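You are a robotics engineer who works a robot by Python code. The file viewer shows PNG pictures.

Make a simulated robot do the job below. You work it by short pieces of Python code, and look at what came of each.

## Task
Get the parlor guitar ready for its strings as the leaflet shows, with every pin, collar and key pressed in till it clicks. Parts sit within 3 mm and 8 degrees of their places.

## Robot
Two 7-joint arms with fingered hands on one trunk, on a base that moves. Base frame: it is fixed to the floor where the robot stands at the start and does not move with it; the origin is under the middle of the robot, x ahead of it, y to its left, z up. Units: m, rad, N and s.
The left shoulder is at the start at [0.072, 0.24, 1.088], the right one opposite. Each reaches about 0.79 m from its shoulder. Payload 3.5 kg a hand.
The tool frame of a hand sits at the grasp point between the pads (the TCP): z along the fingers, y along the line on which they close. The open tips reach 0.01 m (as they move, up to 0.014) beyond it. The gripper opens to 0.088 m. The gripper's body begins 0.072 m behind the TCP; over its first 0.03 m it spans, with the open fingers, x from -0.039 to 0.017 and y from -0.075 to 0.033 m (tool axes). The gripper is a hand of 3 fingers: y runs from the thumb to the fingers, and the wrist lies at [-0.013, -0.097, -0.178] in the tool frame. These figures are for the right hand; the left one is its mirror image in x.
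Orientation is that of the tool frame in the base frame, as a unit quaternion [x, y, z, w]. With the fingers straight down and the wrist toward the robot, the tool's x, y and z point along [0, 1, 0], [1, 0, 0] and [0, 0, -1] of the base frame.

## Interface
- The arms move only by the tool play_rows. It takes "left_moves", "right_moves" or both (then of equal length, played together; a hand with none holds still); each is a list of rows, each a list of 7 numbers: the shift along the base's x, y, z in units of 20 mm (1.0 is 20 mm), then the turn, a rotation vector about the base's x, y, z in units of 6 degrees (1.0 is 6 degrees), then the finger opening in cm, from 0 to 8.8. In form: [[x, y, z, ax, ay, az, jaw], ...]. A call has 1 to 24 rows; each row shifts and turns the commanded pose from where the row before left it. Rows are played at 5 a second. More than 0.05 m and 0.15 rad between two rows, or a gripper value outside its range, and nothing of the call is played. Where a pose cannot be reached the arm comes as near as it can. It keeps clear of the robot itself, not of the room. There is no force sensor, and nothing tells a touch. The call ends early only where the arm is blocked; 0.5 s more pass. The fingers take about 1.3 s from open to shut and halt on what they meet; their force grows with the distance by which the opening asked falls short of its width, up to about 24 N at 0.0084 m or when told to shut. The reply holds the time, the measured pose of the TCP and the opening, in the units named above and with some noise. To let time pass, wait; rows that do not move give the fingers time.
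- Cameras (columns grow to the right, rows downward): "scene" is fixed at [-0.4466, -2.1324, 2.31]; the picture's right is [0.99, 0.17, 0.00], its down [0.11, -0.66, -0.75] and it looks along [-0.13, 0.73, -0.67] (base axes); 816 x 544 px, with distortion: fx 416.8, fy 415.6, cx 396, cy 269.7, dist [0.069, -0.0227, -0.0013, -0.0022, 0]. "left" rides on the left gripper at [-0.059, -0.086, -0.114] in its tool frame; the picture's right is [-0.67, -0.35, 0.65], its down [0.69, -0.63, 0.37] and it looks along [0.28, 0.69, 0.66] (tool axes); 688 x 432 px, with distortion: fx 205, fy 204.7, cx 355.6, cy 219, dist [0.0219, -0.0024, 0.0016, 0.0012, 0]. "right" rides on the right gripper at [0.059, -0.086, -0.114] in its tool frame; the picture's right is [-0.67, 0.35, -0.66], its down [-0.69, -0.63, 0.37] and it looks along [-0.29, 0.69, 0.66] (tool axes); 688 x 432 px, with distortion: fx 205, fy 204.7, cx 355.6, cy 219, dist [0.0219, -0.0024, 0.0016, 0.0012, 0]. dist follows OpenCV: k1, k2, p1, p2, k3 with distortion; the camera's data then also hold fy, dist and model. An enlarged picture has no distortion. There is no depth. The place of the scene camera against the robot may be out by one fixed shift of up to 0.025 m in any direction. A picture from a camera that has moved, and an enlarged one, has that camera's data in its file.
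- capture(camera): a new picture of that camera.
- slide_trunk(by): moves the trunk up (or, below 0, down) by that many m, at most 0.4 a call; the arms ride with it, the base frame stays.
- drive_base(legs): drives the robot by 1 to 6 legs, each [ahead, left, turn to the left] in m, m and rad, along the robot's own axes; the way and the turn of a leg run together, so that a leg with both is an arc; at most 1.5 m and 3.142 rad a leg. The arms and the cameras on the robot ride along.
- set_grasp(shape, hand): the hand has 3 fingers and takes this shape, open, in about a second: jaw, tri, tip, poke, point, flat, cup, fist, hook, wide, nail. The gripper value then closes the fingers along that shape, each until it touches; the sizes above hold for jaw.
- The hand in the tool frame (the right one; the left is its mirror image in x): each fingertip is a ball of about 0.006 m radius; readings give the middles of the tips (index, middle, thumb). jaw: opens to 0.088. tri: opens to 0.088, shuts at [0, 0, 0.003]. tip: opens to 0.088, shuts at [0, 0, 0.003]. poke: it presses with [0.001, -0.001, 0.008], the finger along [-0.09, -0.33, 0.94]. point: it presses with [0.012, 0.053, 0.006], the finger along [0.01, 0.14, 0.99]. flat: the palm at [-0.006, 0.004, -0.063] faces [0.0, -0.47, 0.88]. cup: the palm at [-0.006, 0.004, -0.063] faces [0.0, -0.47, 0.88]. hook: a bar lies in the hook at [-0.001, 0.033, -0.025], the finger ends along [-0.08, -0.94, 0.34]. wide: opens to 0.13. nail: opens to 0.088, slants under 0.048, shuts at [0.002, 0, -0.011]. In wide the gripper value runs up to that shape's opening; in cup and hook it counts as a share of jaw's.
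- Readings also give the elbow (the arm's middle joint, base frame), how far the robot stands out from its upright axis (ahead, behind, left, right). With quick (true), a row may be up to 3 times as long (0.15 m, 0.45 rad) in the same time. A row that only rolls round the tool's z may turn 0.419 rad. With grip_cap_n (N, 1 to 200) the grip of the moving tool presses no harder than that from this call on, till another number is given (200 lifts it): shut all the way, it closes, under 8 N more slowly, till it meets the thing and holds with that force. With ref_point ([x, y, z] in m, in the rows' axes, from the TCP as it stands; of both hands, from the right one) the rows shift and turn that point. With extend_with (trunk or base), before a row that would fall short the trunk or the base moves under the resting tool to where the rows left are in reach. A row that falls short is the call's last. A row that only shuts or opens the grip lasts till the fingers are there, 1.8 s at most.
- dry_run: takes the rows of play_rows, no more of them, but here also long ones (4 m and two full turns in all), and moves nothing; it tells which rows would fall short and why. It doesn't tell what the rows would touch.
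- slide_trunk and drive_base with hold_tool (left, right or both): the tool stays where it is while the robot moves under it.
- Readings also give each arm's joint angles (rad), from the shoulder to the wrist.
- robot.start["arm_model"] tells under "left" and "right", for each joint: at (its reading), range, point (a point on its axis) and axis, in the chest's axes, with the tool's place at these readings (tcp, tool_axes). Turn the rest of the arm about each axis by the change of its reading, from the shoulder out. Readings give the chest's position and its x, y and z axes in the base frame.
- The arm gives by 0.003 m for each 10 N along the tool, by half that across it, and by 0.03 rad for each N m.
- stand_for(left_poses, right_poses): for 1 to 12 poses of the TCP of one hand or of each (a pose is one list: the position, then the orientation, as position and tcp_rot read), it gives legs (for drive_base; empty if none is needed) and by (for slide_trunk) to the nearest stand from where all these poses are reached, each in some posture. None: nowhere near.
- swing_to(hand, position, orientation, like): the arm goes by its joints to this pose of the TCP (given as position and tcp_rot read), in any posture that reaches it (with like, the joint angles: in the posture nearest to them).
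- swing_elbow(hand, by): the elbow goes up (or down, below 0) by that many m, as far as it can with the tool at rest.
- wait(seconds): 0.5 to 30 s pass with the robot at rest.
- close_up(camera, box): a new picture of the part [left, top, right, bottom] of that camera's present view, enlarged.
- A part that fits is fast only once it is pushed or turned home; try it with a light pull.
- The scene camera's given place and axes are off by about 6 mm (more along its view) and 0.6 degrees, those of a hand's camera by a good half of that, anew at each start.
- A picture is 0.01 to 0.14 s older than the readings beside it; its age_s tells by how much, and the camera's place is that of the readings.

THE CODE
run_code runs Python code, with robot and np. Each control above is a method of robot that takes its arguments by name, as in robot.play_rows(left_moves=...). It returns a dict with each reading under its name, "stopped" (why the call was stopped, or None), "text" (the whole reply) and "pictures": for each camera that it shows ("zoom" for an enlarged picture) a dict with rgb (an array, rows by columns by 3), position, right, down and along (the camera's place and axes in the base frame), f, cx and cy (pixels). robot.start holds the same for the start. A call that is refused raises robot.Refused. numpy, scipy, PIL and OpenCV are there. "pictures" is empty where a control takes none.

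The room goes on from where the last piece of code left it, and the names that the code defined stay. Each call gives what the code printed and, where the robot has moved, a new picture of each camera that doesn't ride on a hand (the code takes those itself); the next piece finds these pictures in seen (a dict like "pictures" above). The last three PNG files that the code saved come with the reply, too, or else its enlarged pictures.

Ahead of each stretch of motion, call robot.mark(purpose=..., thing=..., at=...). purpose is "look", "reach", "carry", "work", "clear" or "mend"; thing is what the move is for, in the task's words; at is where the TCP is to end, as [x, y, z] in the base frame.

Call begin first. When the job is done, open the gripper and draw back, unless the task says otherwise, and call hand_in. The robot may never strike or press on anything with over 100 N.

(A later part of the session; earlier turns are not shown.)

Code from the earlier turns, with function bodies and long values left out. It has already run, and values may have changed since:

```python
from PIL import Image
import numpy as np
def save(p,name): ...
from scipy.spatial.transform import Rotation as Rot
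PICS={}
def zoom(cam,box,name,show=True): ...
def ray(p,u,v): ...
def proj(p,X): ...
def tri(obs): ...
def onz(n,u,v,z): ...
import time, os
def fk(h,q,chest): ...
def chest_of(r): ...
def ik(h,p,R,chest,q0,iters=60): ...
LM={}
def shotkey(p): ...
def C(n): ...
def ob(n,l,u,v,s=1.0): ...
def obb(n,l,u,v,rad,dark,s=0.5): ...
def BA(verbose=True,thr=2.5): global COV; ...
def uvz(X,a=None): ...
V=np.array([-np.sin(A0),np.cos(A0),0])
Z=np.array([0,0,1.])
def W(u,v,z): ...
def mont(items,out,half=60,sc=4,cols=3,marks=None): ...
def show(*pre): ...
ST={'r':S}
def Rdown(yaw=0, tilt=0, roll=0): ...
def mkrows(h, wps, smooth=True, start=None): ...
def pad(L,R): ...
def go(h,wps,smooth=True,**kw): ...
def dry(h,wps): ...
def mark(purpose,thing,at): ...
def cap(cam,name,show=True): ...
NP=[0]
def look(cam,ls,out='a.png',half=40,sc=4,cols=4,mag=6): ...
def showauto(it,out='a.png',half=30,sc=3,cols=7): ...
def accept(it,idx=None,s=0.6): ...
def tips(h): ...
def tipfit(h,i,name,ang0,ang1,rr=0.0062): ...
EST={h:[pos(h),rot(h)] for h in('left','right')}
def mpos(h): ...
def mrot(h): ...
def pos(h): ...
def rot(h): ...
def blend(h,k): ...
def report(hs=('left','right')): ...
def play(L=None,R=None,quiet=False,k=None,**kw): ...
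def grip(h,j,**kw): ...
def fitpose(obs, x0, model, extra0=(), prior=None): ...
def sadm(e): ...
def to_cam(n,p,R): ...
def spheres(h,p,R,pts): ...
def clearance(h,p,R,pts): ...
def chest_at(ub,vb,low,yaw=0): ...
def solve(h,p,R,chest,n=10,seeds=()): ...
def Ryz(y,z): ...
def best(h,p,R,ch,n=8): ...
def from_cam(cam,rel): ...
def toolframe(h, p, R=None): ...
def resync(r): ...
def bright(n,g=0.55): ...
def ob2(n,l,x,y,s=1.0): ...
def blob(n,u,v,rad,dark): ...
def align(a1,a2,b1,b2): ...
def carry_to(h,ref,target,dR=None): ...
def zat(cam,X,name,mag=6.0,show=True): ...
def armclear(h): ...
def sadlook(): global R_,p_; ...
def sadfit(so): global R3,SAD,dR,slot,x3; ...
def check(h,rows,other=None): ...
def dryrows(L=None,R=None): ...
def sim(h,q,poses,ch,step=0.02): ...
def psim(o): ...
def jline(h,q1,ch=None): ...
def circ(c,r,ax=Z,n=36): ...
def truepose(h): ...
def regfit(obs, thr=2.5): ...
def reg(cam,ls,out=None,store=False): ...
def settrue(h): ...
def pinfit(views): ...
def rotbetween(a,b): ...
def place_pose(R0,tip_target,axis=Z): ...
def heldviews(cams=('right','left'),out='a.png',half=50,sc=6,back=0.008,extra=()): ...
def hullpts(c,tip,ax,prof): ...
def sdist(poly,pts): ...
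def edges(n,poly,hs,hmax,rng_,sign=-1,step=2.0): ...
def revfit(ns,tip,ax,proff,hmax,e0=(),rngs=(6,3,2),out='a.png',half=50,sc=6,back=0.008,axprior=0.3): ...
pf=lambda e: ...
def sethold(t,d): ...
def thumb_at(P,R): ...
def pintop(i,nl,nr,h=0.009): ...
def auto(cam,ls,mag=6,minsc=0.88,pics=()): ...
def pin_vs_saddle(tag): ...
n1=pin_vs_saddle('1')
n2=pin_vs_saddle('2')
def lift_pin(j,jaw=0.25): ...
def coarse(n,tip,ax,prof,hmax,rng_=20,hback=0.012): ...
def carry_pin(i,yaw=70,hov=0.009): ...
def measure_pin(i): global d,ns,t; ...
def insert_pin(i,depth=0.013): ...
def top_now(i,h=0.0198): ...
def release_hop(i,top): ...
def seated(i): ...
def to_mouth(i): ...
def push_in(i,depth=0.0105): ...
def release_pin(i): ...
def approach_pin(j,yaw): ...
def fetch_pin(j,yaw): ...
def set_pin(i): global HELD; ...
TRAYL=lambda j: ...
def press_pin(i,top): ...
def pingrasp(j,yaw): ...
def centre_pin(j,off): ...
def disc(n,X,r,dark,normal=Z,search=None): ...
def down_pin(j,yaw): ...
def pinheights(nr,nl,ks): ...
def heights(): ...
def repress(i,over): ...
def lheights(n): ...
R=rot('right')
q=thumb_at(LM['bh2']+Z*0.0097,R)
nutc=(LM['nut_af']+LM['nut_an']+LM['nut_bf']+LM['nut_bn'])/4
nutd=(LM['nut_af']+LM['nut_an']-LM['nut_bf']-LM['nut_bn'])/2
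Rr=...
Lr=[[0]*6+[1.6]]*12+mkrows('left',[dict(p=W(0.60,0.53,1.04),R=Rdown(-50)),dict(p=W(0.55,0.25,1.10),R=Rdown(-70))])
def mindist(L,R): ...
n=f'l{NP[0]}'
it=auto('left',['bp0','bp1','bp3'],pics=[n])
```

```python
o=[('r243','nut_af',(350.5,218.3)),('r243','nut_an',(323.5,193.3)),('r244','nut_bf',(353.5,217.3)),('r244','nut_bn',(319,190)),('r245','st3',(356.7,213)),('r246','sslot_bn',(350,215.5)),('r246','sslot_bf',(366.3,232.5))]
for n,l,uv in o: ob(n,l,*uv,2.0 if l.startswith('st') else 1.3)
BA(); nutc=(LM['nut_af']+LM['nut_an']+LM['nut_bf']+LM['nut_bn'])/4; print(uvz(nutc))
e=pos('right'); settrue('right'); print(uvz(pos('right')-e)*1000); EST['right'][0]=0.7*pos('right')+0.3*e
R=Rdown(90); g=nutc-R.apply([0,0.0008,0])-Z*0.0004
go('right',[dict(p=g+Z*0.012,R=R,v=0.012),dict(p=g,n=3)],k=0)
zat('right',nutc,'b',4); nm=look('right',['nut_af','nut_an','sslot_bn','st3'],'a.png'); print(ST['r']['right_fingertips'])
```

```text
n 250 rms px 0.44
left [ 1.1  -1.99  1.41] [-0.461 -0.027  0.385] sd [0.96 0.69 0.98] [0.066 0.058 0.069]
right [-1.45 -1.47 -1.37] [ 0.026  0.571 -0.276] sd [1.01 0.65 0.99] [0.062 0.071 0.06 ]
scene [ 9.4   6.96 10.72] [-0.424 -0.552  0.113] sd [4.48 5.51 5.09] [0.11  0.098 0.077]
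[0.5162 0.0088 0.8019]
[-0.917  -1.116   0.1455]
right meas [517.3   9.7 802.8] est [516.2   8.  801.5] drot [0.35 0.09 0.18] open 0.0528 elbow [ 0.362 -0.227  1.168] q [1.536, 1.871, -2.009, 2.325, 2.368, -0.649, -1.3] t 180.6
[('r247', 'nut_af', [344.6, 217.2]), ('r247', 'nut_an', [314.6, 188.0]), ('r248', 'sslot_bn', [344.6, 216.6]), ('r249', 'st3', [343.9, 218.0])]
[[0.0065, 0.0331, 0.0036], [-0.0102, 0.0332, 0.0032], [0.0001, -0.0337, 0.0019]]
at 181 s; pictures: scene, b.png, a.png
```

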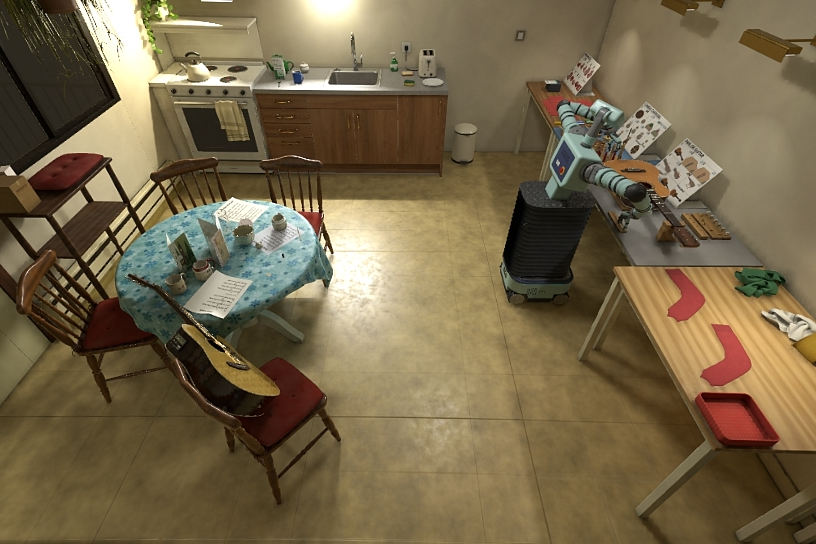

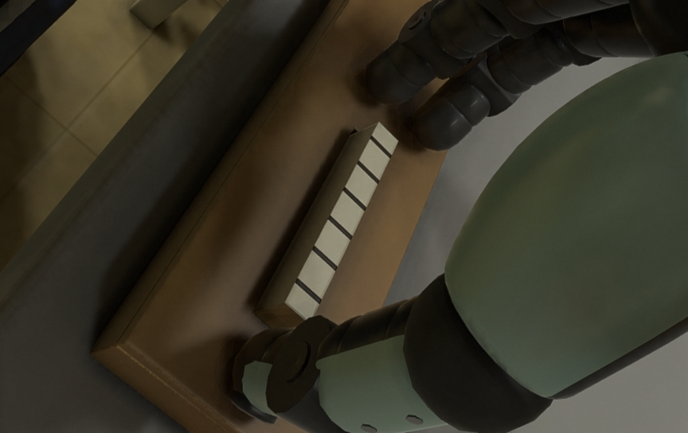

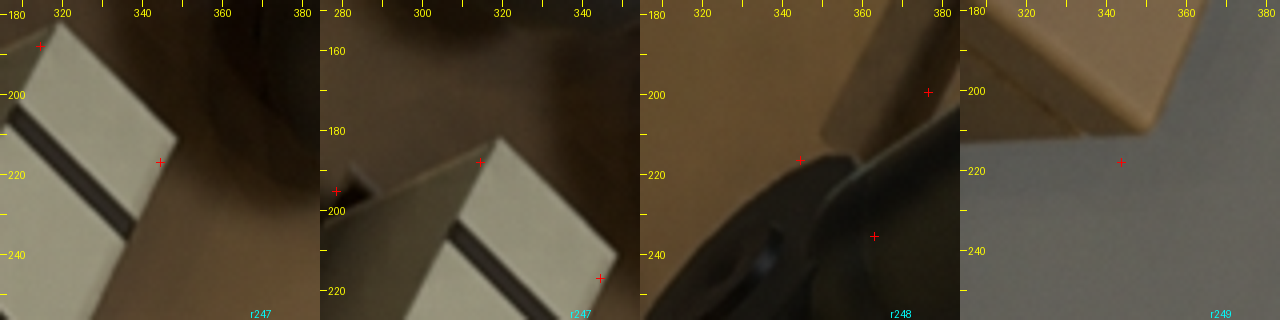

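```python
regfit([('r247','nut_af',(349,211)),('r247','nut_an',(319.5,181.5)),('r248','sslot_bn',(349,211.5)),('r249','st3',(351.3,210.5))])
tp,tR=truepose('right'); off=tR.inv().apply(nutc-tp); print('nut top centre in tool frame',(off*1000).round(1))
```

```text
reg right ['nut_af', 'nut_an', 'sslot_bn', 'st3'] max px 0.7 dropped [] [-0.7  0.8  0. ] [-0.03 -0.    0.05]
nut top centre in tool frame [ 1.2 -0.1  0.1]
at 181 s; pictures: none, as the robot has not moved
```

```python
play(R=[[*map(float,rot('right').apply([0.0012,0,0.001])/0.02),0,0,0,5.4],[0]*6+[3.8],[0]*6+[3.8]],k=0,grip_cap_n=14); print(ST['r']['right_fingertips']); zat('right',nutc,'a',4)
mark('carry','nut',pos('right')+Z*0.025)
go('right',[dict(d=Z*0.009,v=0.0045),dict(d=Z*0.016,v=0.016)],k=0); print(ST['r']['right_fingertips'])
zat('right',pos('right'),'b',4); zat('scene',pos('right'),'e',7,False); mont([('e',*proj(C('e'),pos('right')-Z*0.005)[0])],'c.png',half=50,sc=8)
```

```text
right meas [516.3  12.4 802.8] est [515.    8.  800.5] drot [0.36 0.2  0.18] open 0.0446 elbow [ 0.361 -0.226  1.172] q [1.534, 1.871, -2.009, 2.328, 2.365, -0.648, -1.299] t 181.7
[[0.0051, 0.0277, 0.0029], [-0.0088, 0.0259, 0.0028], [0.0, -0.0298, 0.0022]]
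right meas [516.6   9.2 823.9] est [515.    8.  825.5] drot [0.25 0.21 0.29] open 0.04 elbow [ 0.345 -0.224  1.179] q [1.567, 1.937, -1.967, 2.361, 2.388, -0.735, -1.236] t 183.4
[[0.0049, 0.0263, 0.0031], [-0.0093, 0.026, 0.0031], [-0.0002, -0.0258, 0.0025]]
at 184 s; pictures: scene, a.png, b.png, c.png
```

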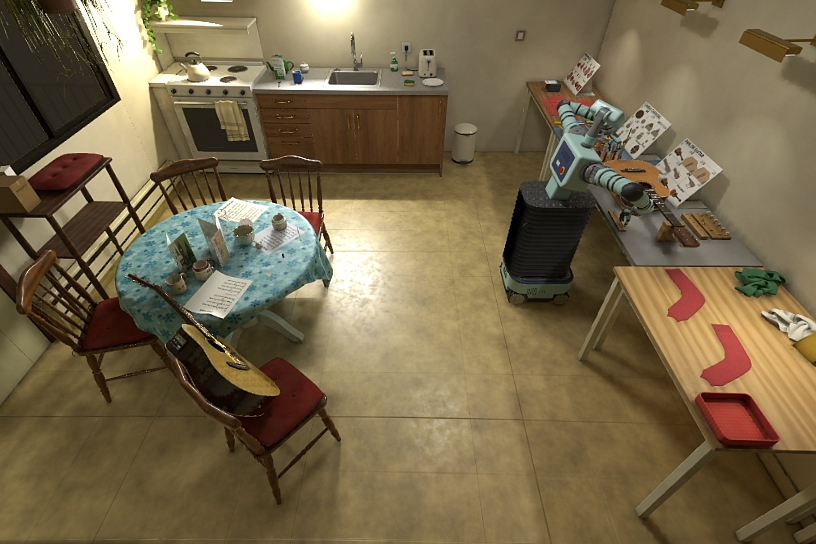

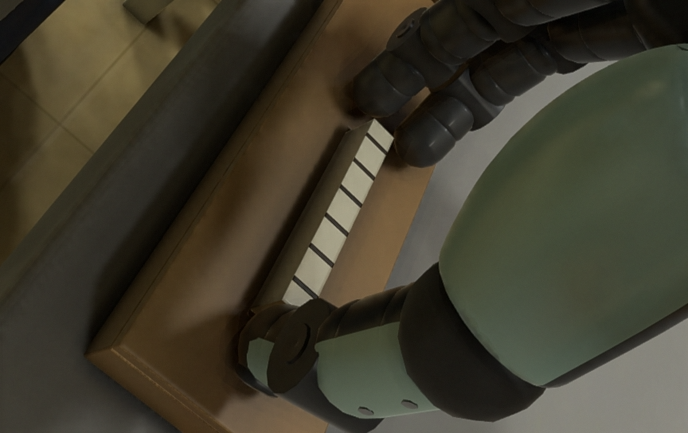

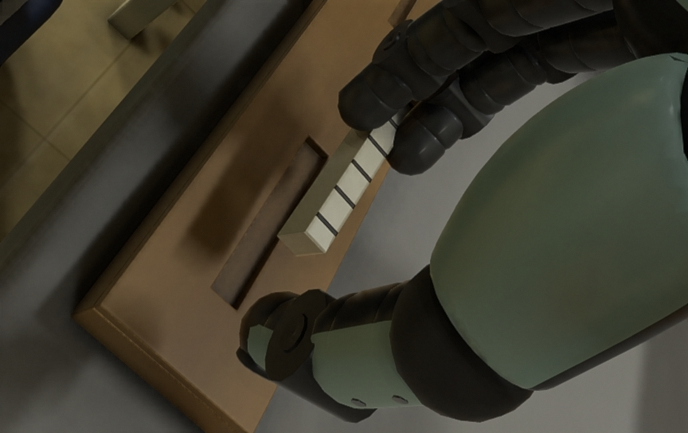

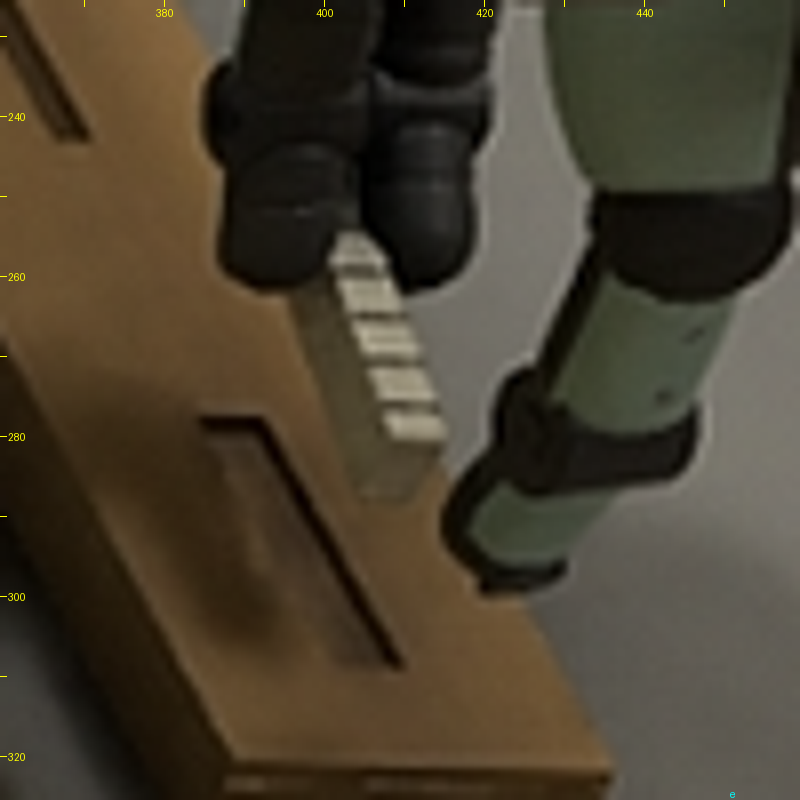

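```python
time.sleep(1.0)
zat('right',pos('right')+V*0.01,'b',4); zat('scene',pos('right'),'e',7,False); mont([('e',*proj(C('e'),pos('right')-Z*0.005)[0])],'c.png',half=50,sc=8); zat('left',pos('right'),'a',6)
```

```text
at 184 s; pictures: b.png, c.png, a.png
```

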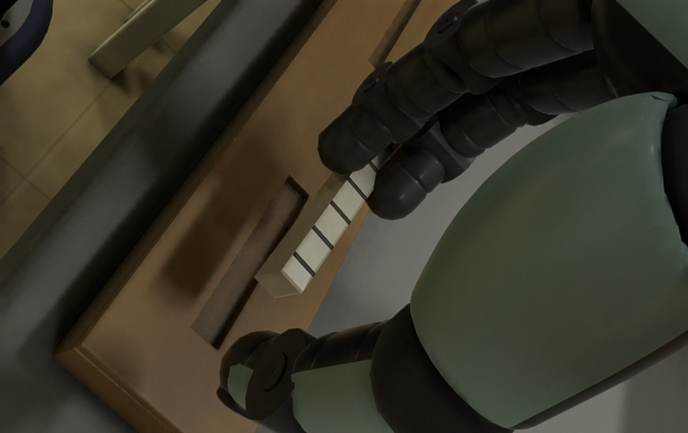

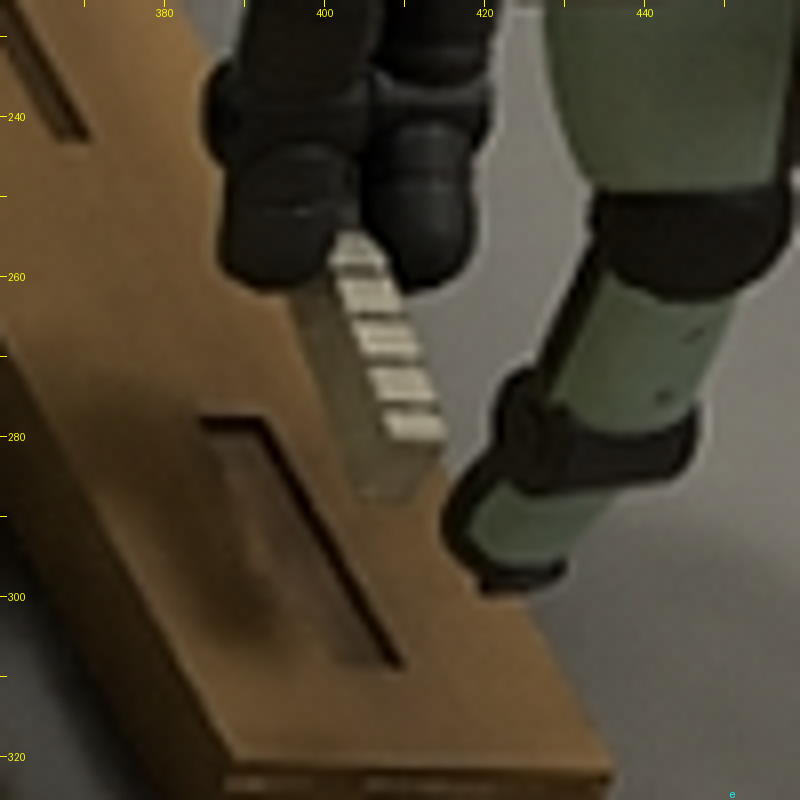

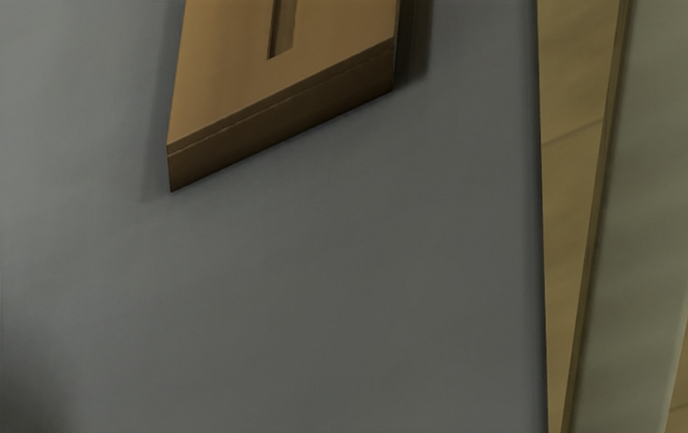

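```python
P=pos('right')
zat('right',P+W(0,0.002,-0.008),'n1',6,False); bright('n1',0.6); Image.fromarray(PICS['n1']['rgb']).resize((1376,866),Image.BICUBIC).save('a.png')
PICS['n2']=PICS['e']; mont([('n2',405,285)],'b.png',half=40,sc=12)
nm=look('right',['st3','st4','sslot_bn','nslot_an'],'c.png')
```

```text
[('r250', 'st3', [343.7, 218.3]), ('r251', 'st4', [342.8, 217.9]), ('r252', 'sslot_bn', [344.3, 216.6]), ('r253', 'nslot_an', [343.6, 216.8])]
at 184 s; pictures: a.png, b.png, c.png
```

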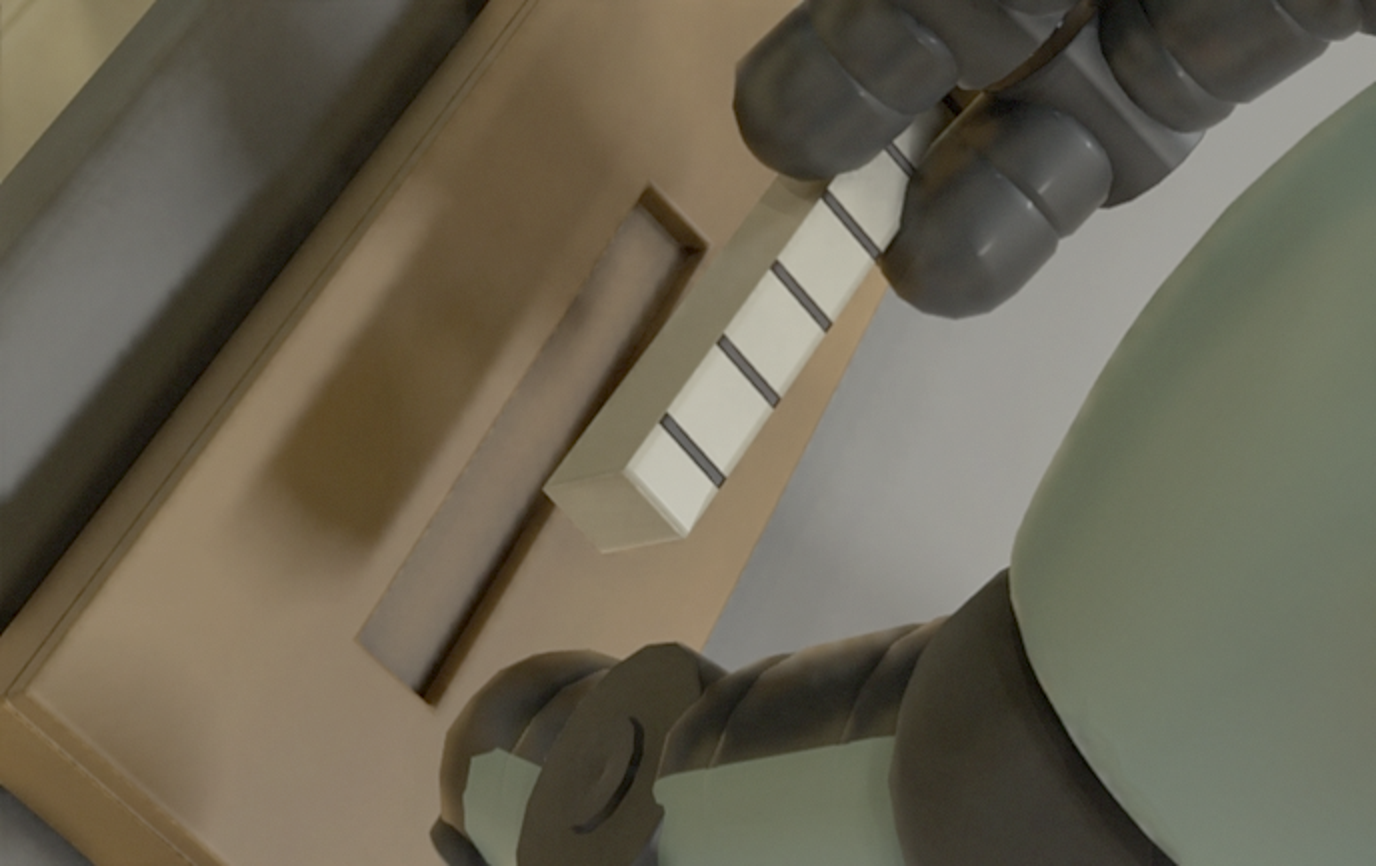

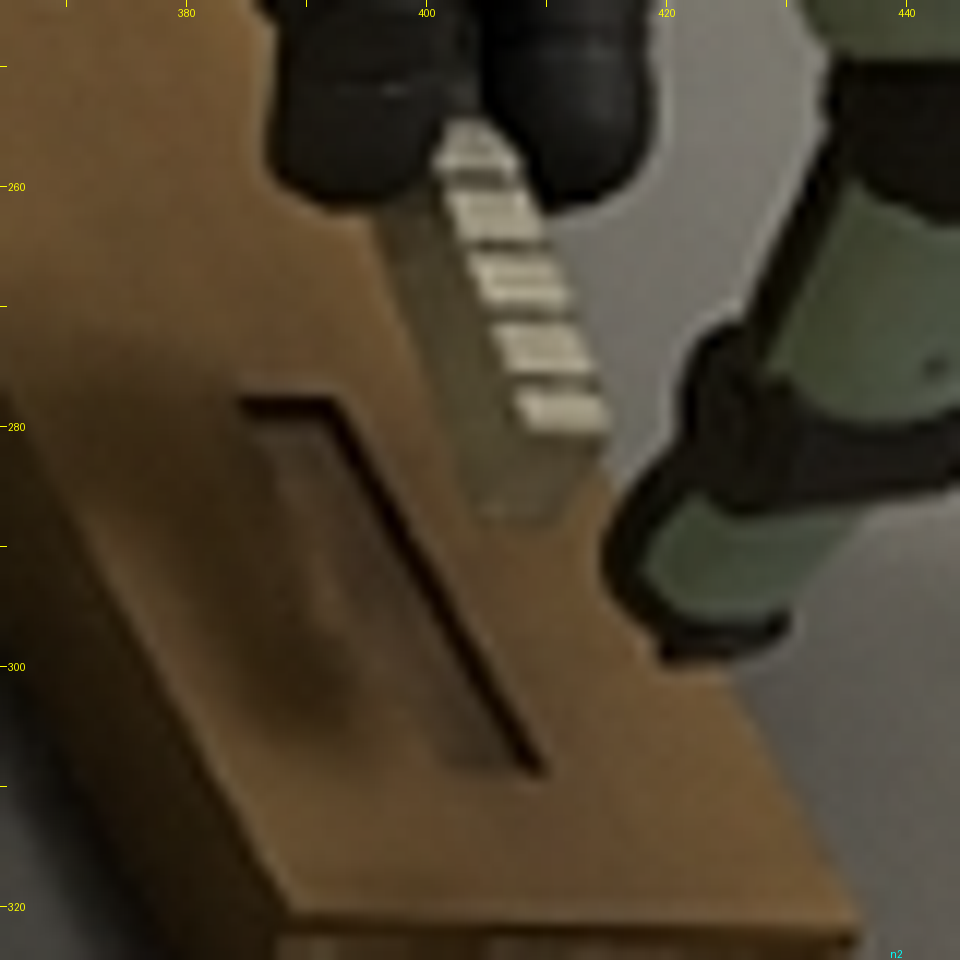

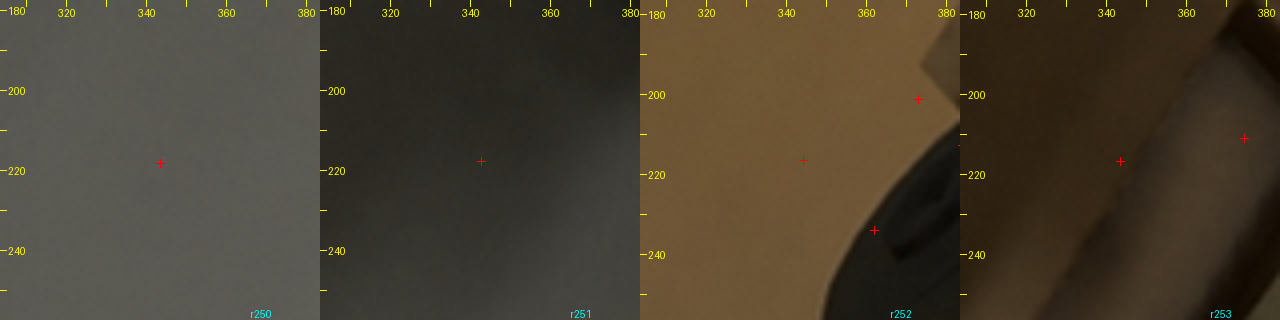

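```python
h2=lambda x,y:((x-0.5)/2,(y-0.5)/2)
zt=0.7942
sl_r=[h2(650,183),h2(709,247),h2(353,640),h2(432,708)]; sl_s=[(384.3,277.7),(392.5,277.7),None,(410.3,309)]
SL=[onz(C('n1'),*uv,zt) for uv in sl_r]
for X,b in zip(SL,sl_s): print(uvz(X)*1000, uvz(onz(C('n2'),*b,zt))*1000 if b else '')
def nutm(e):
    h,g0,gs=e
    P=[W(-0.003,-0.022,h),W(0.003,-0.022,h),W(-0.003,-0.022,0),W(0.003,-0.022,0)]
    for k in range(6): P+=[W(-0.003,-0.022+g0+k*gs,h),W(0.003,-0.022+g0+k*gs,h)]
    return np.array(P)
no=[('n1',0,*h2(622,472)),('n1',1,*h2(686,537)),('n1',2,*h2(542,488)),('n1',3,*h2(603,554)),('n1',4,*h2(662,416)),('n1',5,*h2(722,485)),('n1',6,*h2(720,338)),('n1',7,*h2(777,404)),('n1',8,*h2(774,263)),('n1',9,*h2(829,327)),('n1',10,*h2(824,194)),('n1',11,*h2(879,256)),('n1',13,*h2(914,177)),
    ('n2',0,408.3,280.5),('n2',1,415.3,280.5),('n2',3,410.8,288.3),('n2',2,403.8,288.3),('n2',10,401.7,259.2),('n2',11,408,259.2)]
xn=fitpose(no,np.r_[P+W(0,0.012,-0.01),0,0,0],nutm,[0.0095,0.0045,0.007],prior=lambda x:[(2*x[7]+5*x[8]-0.044)*3000])
Rn=Rot.from_rotvec(xn[3:6]); print(uvz(xn[:3])*1000,np.degrees(uvz(xn[3:6])),xn[6:]*1000,'tool',toolframe('right',xn[:3])*1000,'TCP',uvz(mpos('right'))*1000)
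```

```text
[513.7503  42.3614 794.2   ] [515.5126  42.4849 794.2   ]
[520.9108  41.8304 794.2   ] [522.5412  42.531  794.2   ]
[511.5355  -3.2157 794.2   ] 
[518.8869  -3.2881 794.2   ] [520.8451  -2.5352 794.2   ]
res [ 1.3  0.1  0.3  1.7  0.3  0.2 -0.1 -0.2  0.3  0.8  0.5  0.1 -0.6 -0.4 -0.1 -0.2 -1.1 -0.9 -0.6 -0.3 -1.  -2.3 -1.6 -1.3  3.7  3.7 -1.3 -0.5 -1.1  0.1 -1.1
  0.  -1.3 -0.6 -2.4  0.7 -1.6  1.3 -0.3]
[514.973   24.9964 814.421 ] [ 6.3896  2.4497 -4.3157] [8.8131 4.4971 6.9836] tool [ 1.5116 15.7641  9.5526] TCP [516.5993   9.1993 823.9   ]
at 184 s; pictures: none, as the robot has not moved
```

```python
sh=proj(C('n2'),W(0.5173,0.02,0.8))[0]-proj(C('n2'),W(0.5155,0.0195,0.8))[0]
no2=[(n,i,u-(sh[0] if n=='n2' else 0),v-(sh[1] if n=='n2' else 0)) for n,i,u,v in no]
xn=fitpose(no2,xn[:6],nutm,[0.009,0.0045,0.007],prior=lambda x:[(2*x[7]+5*x[8]-0.044)*3000])
Rn=Rot.from_rotvec(xn[3:6]); print(uvz(xn[:3])*1000,np.degrees(uvz(xn[3:6])),xn[6:]*1000,'tool',toolframe('right',xn[:3])*1000)
for P_,yaw in [(W(0.517,0.02,0.812),90),(W(0.58,0.0,0.80),90),(W(0.58,0.0,0.80),45),(W(0.60,-0.03,0.80),0),(W(0.72,-0.141,0.92),0)]:
    Rr=mkrows('right',[dict(p=P_+Z*0.02,R=Rdown(yaw)),dict(p=P_,R=Rdown(yaw,-28))]); check('right',Rr); dryrows(R=Rr)
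zat('scene',W(0.725,-0.145,0.905),'e',7,False); mont([('e',*proj(C('e'),W(0.725,-0.145,0.905))[0]),('l_head',180,270),('r_head',360,160)],'a.png',half=70,sc=4)
```

```text
res [ 1.3  0.   0.2  1.2  0.2  0.2 -0.3 -0.7  0.2  1.   0.4 -0.3 -0.7 -0.2 -0.2 -0.5 -1.2 -0.7 -0.7 -0.5 -1.1 -2.1 -1.6 -1.4  3.7  3.6  0.4 -0.2  0.6  0.3  0.6
  0.4  0.4 -0.2 -0.7  0.7  0.2  1.2  0.1]
[515.5586  25.9296 813.1394] [ 6.8181  2.0931 -4.1798] [9.0601 4.4995 7.0076] tool [ 0.9167 16.6888 10.836 ]
right 6 rows; least clearance (0.053, 'knuckle/table', 5) ik err 0.0055 end elbow [ 0.43 -0.21  1.16] q [ 1.66  1.63 -1.93  2.51  1.6  -1.05 -0.04]
every row is in reach
right 7 rows; least clearance (0.042, 'knuckle/table', 6) ik err 0.0001 end elbow [ 0.46 -0.19  1.17] q [ 1.78  1.53 -2.05  2.27  1.76 -0.95 -0.29]
every row is in reach
right 11 rows; least clearance (0.042, 'knuckle/table', 10) ik err 0.0001 end elbow [ 0.45 -0.2   1.16] q [ 1.65  1.59 -1.91  2.29  1.6  -0.99  0.57]
every row is in reach
right 17 rows; least clearance (0.034, 'palm2/rest', 16) ik err 0.0002 end elbow [ 0.43 -0.21  1.17] q [ 1.75  1.63 -2.03  2.21  1.56 -1.01  1.27]
every row is in reach
right 17 rows; least clearance (0.026, 'knuckle/head', 16) ik err 0.0001 end elbow [ 0.44 -0.2   1.17] q [ 1.69  1.62 -1.62  1.57  2.2  -1.43  0.7 ]
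every row is in reach
at 184 s; pictures: scene, a.png
```

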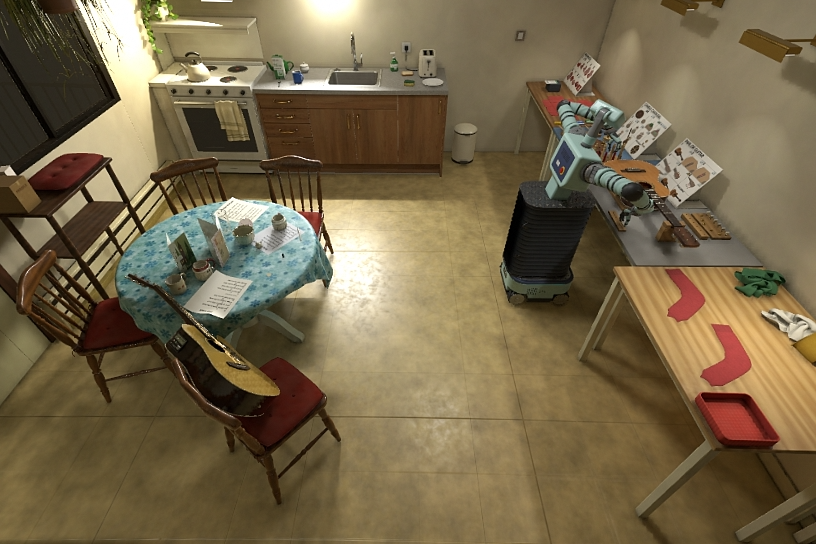

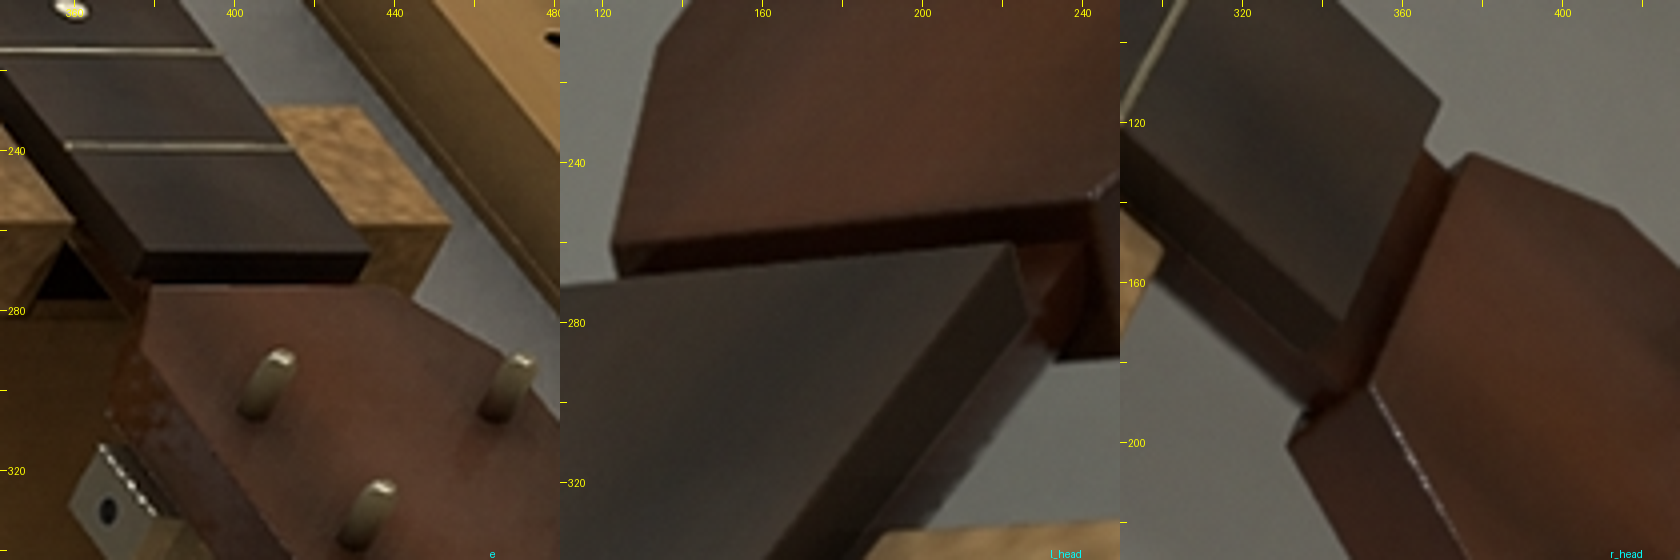

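```python
import inspect, time
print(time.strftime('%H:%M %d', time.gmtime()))
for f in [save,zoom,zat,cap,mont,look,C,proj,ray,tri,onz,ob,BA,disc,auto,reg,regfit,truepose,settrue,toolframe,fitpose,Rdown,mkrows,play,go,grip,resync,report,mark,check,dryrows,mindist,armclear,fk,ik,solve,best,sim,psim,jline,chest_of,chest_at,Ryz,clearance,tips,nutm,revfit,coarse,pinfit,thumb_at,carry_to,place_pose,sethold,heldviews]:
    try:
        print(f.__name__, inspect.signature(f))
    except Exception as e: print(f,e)
n1=cap('right'); n2=cap('scene'); n3=cap('left')
print(n1,n2,n3)
report()
```

```text
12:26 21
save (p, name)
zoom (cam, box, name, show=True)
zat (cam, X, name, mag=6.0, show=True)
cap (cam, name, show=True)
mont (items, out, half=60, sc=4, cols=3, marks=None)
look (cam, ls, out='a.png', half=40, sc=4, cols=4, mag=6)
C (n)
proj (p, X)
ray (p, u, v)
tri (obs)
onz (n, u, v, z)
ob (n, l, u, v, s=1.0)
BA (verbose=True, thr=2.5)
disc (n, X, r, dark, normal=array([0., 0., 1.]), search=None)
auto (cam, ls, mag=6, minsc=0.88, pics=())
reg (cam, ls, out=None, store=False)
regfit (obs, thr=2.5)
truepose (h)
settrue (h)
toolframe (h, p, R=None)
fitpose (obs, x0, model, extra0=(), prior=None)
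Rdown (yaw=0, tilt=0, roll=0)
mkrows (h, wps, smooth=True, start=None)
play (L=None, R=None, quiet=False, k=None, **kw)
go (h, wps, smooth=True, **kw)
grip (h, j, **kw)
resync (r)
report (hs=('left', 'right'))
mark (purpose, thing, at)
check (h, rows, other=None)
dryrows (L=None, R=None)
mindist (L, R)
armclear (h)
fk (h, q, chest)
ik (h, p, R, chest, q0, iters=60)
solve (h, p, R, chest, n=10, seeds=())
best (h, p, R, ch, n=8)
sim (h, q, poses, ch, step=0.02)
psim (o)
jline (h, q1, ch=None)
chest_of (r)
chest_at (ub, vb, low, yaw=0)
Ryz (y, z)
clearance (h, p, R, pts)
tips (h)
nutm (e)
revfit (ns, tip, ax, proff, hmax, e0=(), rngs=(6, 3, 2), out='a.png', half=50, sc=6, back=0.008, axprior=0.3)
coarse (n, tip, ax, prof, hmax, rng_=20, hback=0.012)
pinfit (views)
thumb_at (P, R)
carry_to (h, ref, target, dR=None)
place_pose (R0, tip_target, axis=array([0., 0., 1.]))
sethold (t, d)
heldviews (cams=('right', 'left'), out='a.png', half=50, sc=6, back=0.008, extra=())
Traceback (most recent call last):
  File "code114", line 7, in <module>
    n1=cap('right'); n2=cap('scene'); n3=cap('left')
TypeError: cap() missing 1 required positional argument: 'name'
at 184 s; pictures: none, as the robot has not moved
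```

```python
cap('right','r200'); cap('scene','s200'); cap('left','l200')
report()
print(list(LM.keys()))
```

```text
left meas [613.6 608.5 975.9] est [614.8 610.  974.5] drot [0.13 0.09 0.06] open 0.0163 elbow [0.3   0.824 1.187] q [1.977, 2.087, -1.751, 2.358, 2.131, -0.937, 0.094] t 183.4
right meas [516.6   9.2 823.9] est [515.    8.  825.5] drot [0.25 0.21 0.29] open 0.04 elbow [ 0.345 -0.224  1.179] q [1.567, 1.937, -1.967, 2.361, 2.388, -0.735, -1.236] t 183.4
['pin0', 'pin1', 'pin2', 'pin3', 'pin4', 'pin5', 'col0', 'col1', 'col2', 'col3', 'col4', 'col5', 'dot9', 'dot7', 'dot5', 'dot3', 'st1', 'st2', 'st3', 'st4', 'fbn', 'fbf', 'hole_n0', 'sad_af', 'sad_an', 'sad_bf', 'sad_bn', 'sslot_an', 'sslot_bn', 'nut_af', 'nut_an', 'nut_bf', 'nut_bn', 'nslot_an', 'nslot_bn', 'sslot_bf', 'key0', 'key1', 'key2', 'key3', 'key4', 'key5', 'bh0', 'bh1', 'bh2', 'bh3', 'bh4', 'bh5', 'bs_nn', 'bs_nt', 'bs_fn', 'bs_ft', 'sa_nn', 'sa_nt', 'sa_fn', 'sa_ft', 'bp0', 'bp1', 'bp2', 'th0', 'th1', 'th2', 'th3', 'th4', 'th5', 'bp3', 'bp4']
at 184 s; pictures: r200.png, s200.png, l200.png
```

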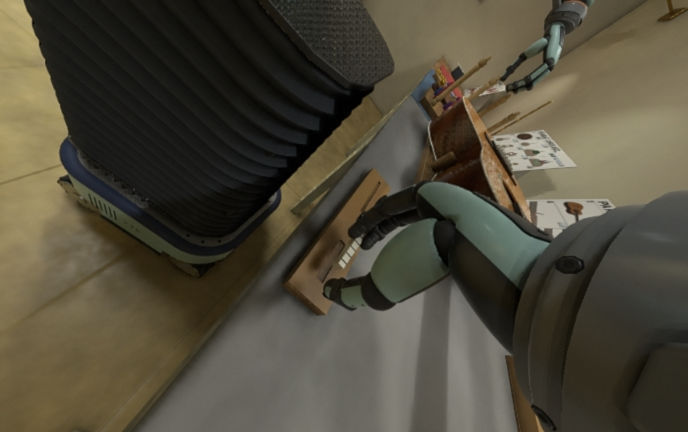

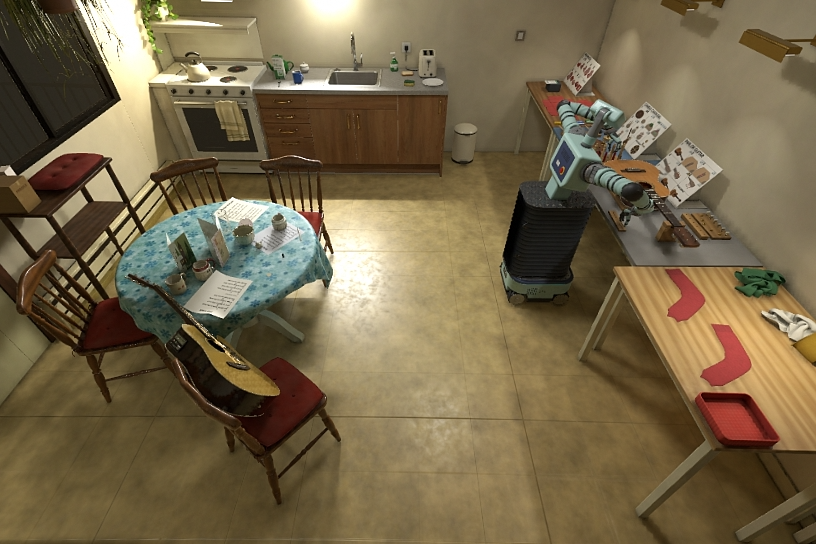

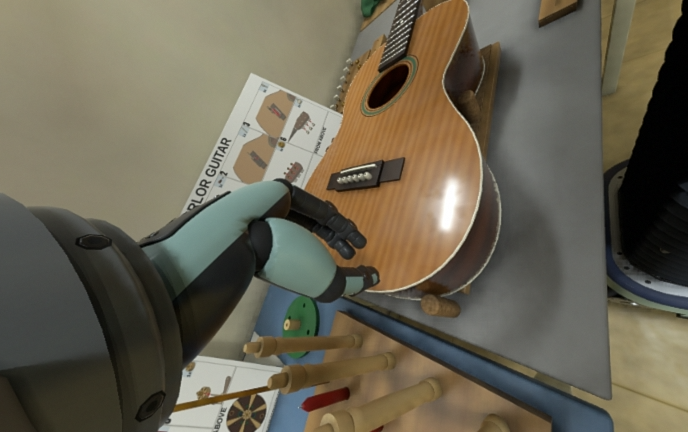

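```python
zoom('right',[300,200,415,320],'r201')
zat('scene',W(0.516,0.02,0.815),'s201')
print(tips('right'))
print(ST['r']['text'][:3000])
```

```text
[[0.4985 0.1137 0.8224]
 [0.5126 0.1156 0.8224]
 [0.5117 0.0631 0.823 ]]
time_s: 183.4
left_position: [0.5109, 0.697, 0.9759]
left_tcp_rot: [0.879, 0.477, 0.001, -0.002]
left_opening: 0.0163
left_shape: jaw
left_fingertips: [[-0.0052, 0.0138, 0.0033], [0.0093, 0.0142, 0.0028], [-0.0001, -0.0151, 0.0033]]
left_joint angles: [1.977, 2.087, -1.751, 2.358, 2.131, -0.937, 0.094]
left_elbow: [0.167, 0.8609, 1.1871]
right_position: [0.5088, 0.0899, 0.8239]
right_tcp_rot: [-0.081, 0.997, 0.002, -0.002]
right_opening: 0.04
right_shape: jaw
right_fingertips: [[0.0049, 0.0263, 0.0031], [-0.0093, 0.026, 0.0031], [-0.0002, -0.0258, 0.0025]]
right_joint angles: [1.567, 1.937, -1.967, 2.361, 2.388, -0.735, -1.236]
right_elbow: [0.3758, -0.1672, 1.1791]
right joints allow a turn about the tool's z of: [0.524, -2.793]
trunk travel left (down, up): [-0.175, 0.28]
robot x, y, heading: [0.1733, 0.3287, 0.155]
stands out: [0.436, 0.244, 0.598, 0.6]
chest position: [0.2081, 0.3371, 1.0942]
chest axes: [[0.9655, 0.1575, -0.2076], [-0.161, 0.987, 0.0], [0.2049, 0.0334, 0.9782]]
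at 184 s; pictures: r201.png, s201.png
```

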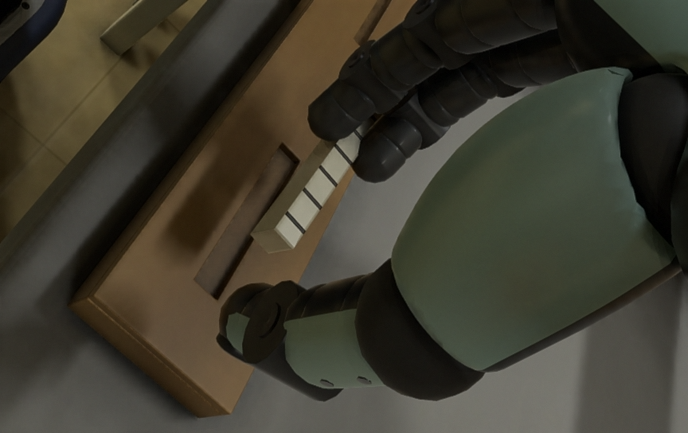

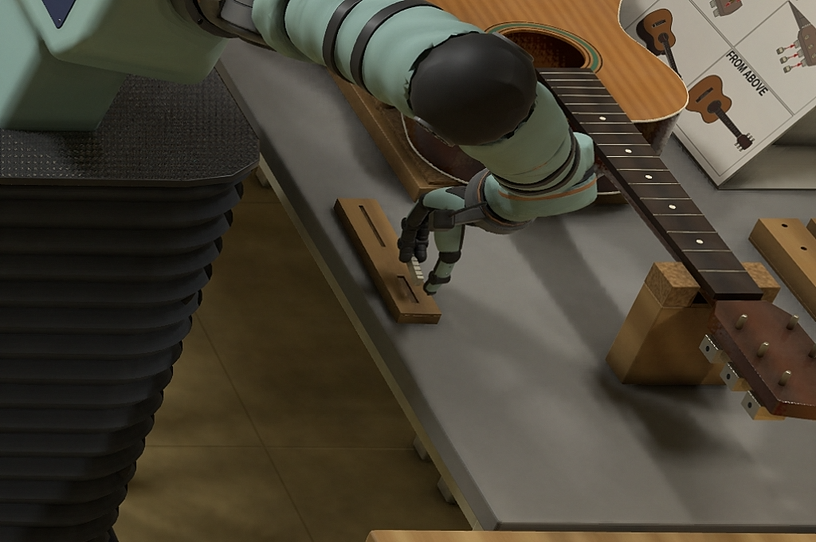

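```python
import cv2
from PIL import Image
Xn=W(0.5156,0.026,0.818)
zat('right',Xn,'r202',show=False)
r=robot.wait(seconds=2); ST['r']=r
zat('right',Xn,'r203',show=False)
print(r['right_fingertips'], r['right_opening'])
def drawnut(n,x,img,sc=1,off=(0,0),col=(255,0,0)):
    pass
a=PICS['r202']['rgb']; b=PICS['r203']['rgb']
im=b.copy()
c=C('r203')
for t in tips('right'):
    uv=np.array(proj(c,t)).ravel()
    d=np.dot(t-np.array(c['position']),c['along'])
    cv2.circle(im,(int(uv[0]),int(uv[1])),int(c['f']*0.006/d),(255,0,0),1)
Image.fromarray(np.vstack([a,im])).save('a.png')
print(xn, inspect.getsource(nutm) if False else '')
```

```text
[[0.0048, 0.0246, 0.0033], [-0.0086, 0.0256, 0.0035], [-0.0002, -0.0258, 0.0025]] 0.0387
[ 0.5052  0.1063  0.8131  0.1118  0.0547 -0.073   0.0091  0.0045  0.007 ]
at 186 s; pictures: scene, a.png
```

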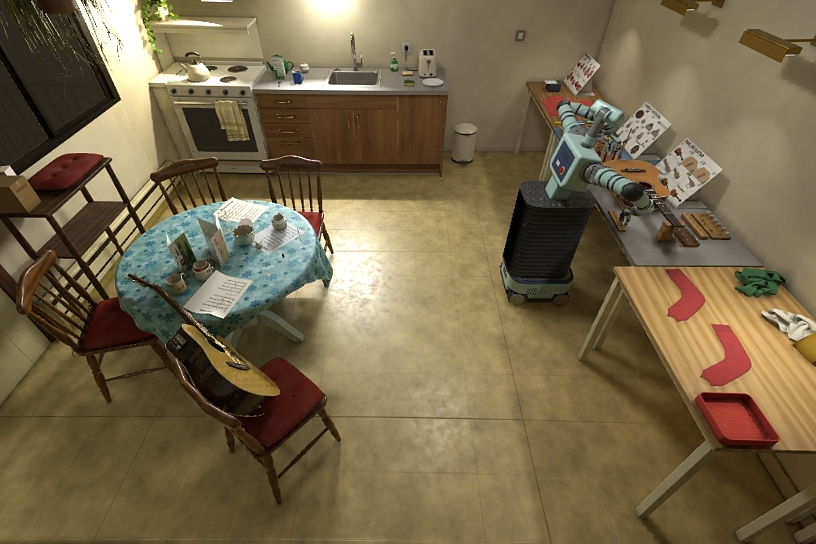

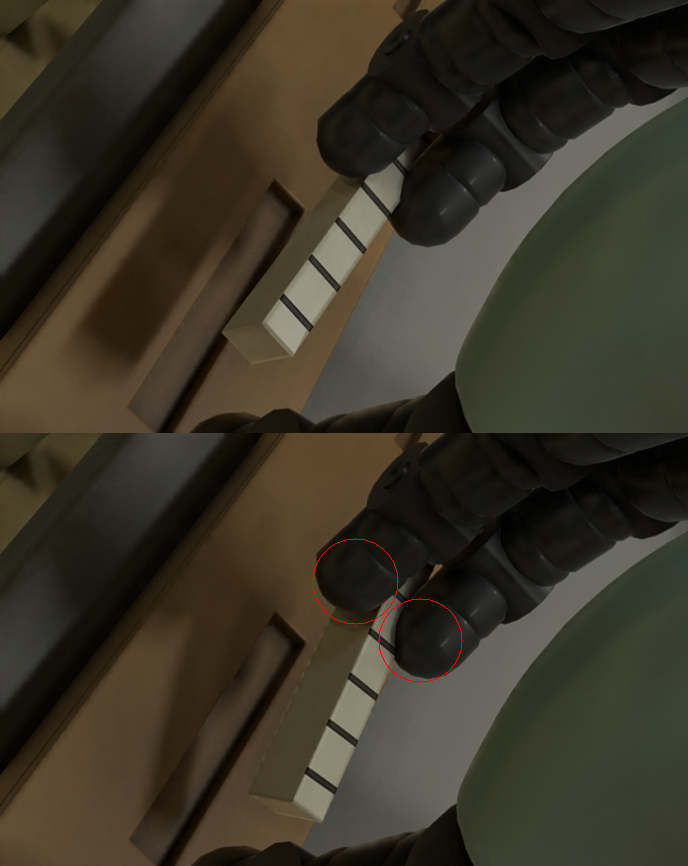

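```python
zat('right',Xn,'r204')
zat('scene',W(0.516,0.02,0.815),'s204',show=False)
mont([('s204',W(0.516,0.02,0.815))],'b.png',half=70,sc=6,cols=1)
print(nutm(xn[6:]))
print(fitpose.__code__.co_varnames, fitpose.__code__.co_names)
```

```text
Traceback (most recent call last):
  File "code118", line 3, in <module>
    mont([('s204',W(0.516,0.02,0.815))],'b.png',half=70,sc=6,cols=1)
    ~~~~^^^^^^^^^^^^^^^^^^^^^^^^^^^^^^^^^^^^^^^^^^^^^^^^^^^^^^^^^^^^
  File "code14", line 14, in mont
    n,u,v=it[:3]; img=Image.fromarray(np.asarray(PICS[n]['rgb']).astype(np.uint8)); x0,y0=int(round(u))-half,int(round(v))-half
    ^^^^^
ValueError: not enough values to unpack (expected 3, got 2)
at 187 s; pictures: r204.png
```

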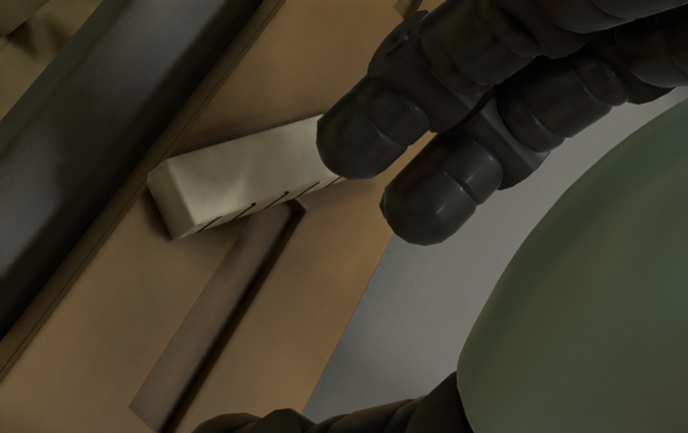

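```python
zat('right',W(0.515,0.045,0.797),'r205',mag=5)
zat('scene',W(0.516,0.04,0.80),'s205',show=False)
uv=np.array(proj(C('s205'),W(0.516,0.04,0.80))).ravel()
mont([('s205',uv[0],uv[1])],'b.png',half=70,sc=6,cols=1)
```

```text
at 187 s; pictures: r205.png, b.png
```

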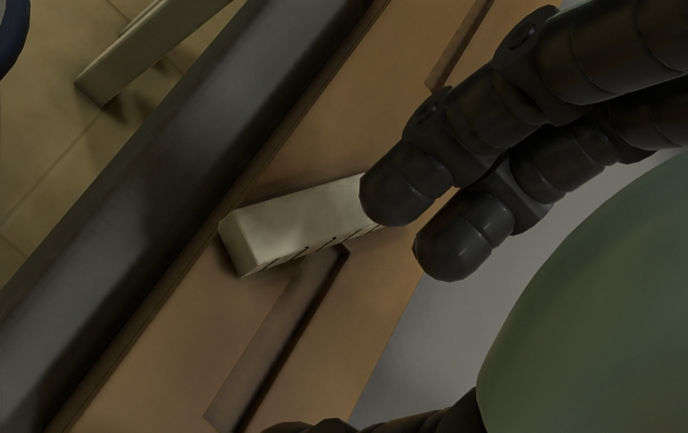

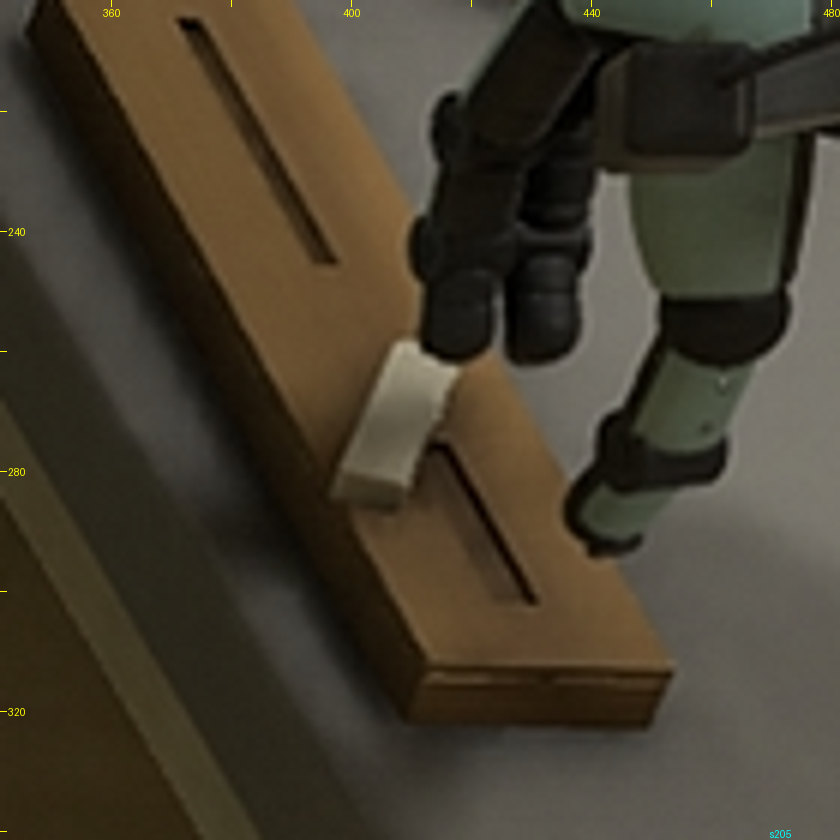

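```python
mont([('r204',200,190),('r204',340,180)],'a.png',half=75,sc=6,cols=2)
for nm,(u,v),z in [('s205',(352+405/6-6,215-9+340/6-5),0.8002)]:
    pass
print(uv)
x0,y0=int(round(uv[0]))-70,int(round(uv[1]))-70
def S(px,py): return (x0+px/6-0.5+0.5/6, y0+py/6-0.5+0.5/6)
for lab,(px,py),z in [('nut far bottom-side top',(397,341),0.8002),('nut near bottom-side top',(336,472),0.8002),('nut near grooved-side top',(405,487),0.8002),('nut far grooved top',(462,365),0.8002),('tray c1',(427,664),0.7942),('tray c2',(674,664),0.7942),('tray e1',(28,5),0.7942),('tray e2',(292,0),0.7942)]:
    print(lab, uvz(onz('s205',*S(px,py),z)))
```

```text
[412.3539 272.0473]
nut far bottom-side top [0.5683 0.1176 0.8002]
nut near bottom-side top [0.5433 0.0788 0.8002]
nut near grooved-side top [0.5534 0.0745 0.8002]
nut far grooved top [0.5768 0.1106 0.8002]
tray c1 [0.543  0.0319 0.7942]
tray c2 [0.5847 0.0324 0.7942]
tray e1 [0.5471 0.2292 0.7942]
tray e2 [0.5948 0.2313 0.7942]
at 187 s; pictures: a.png
```

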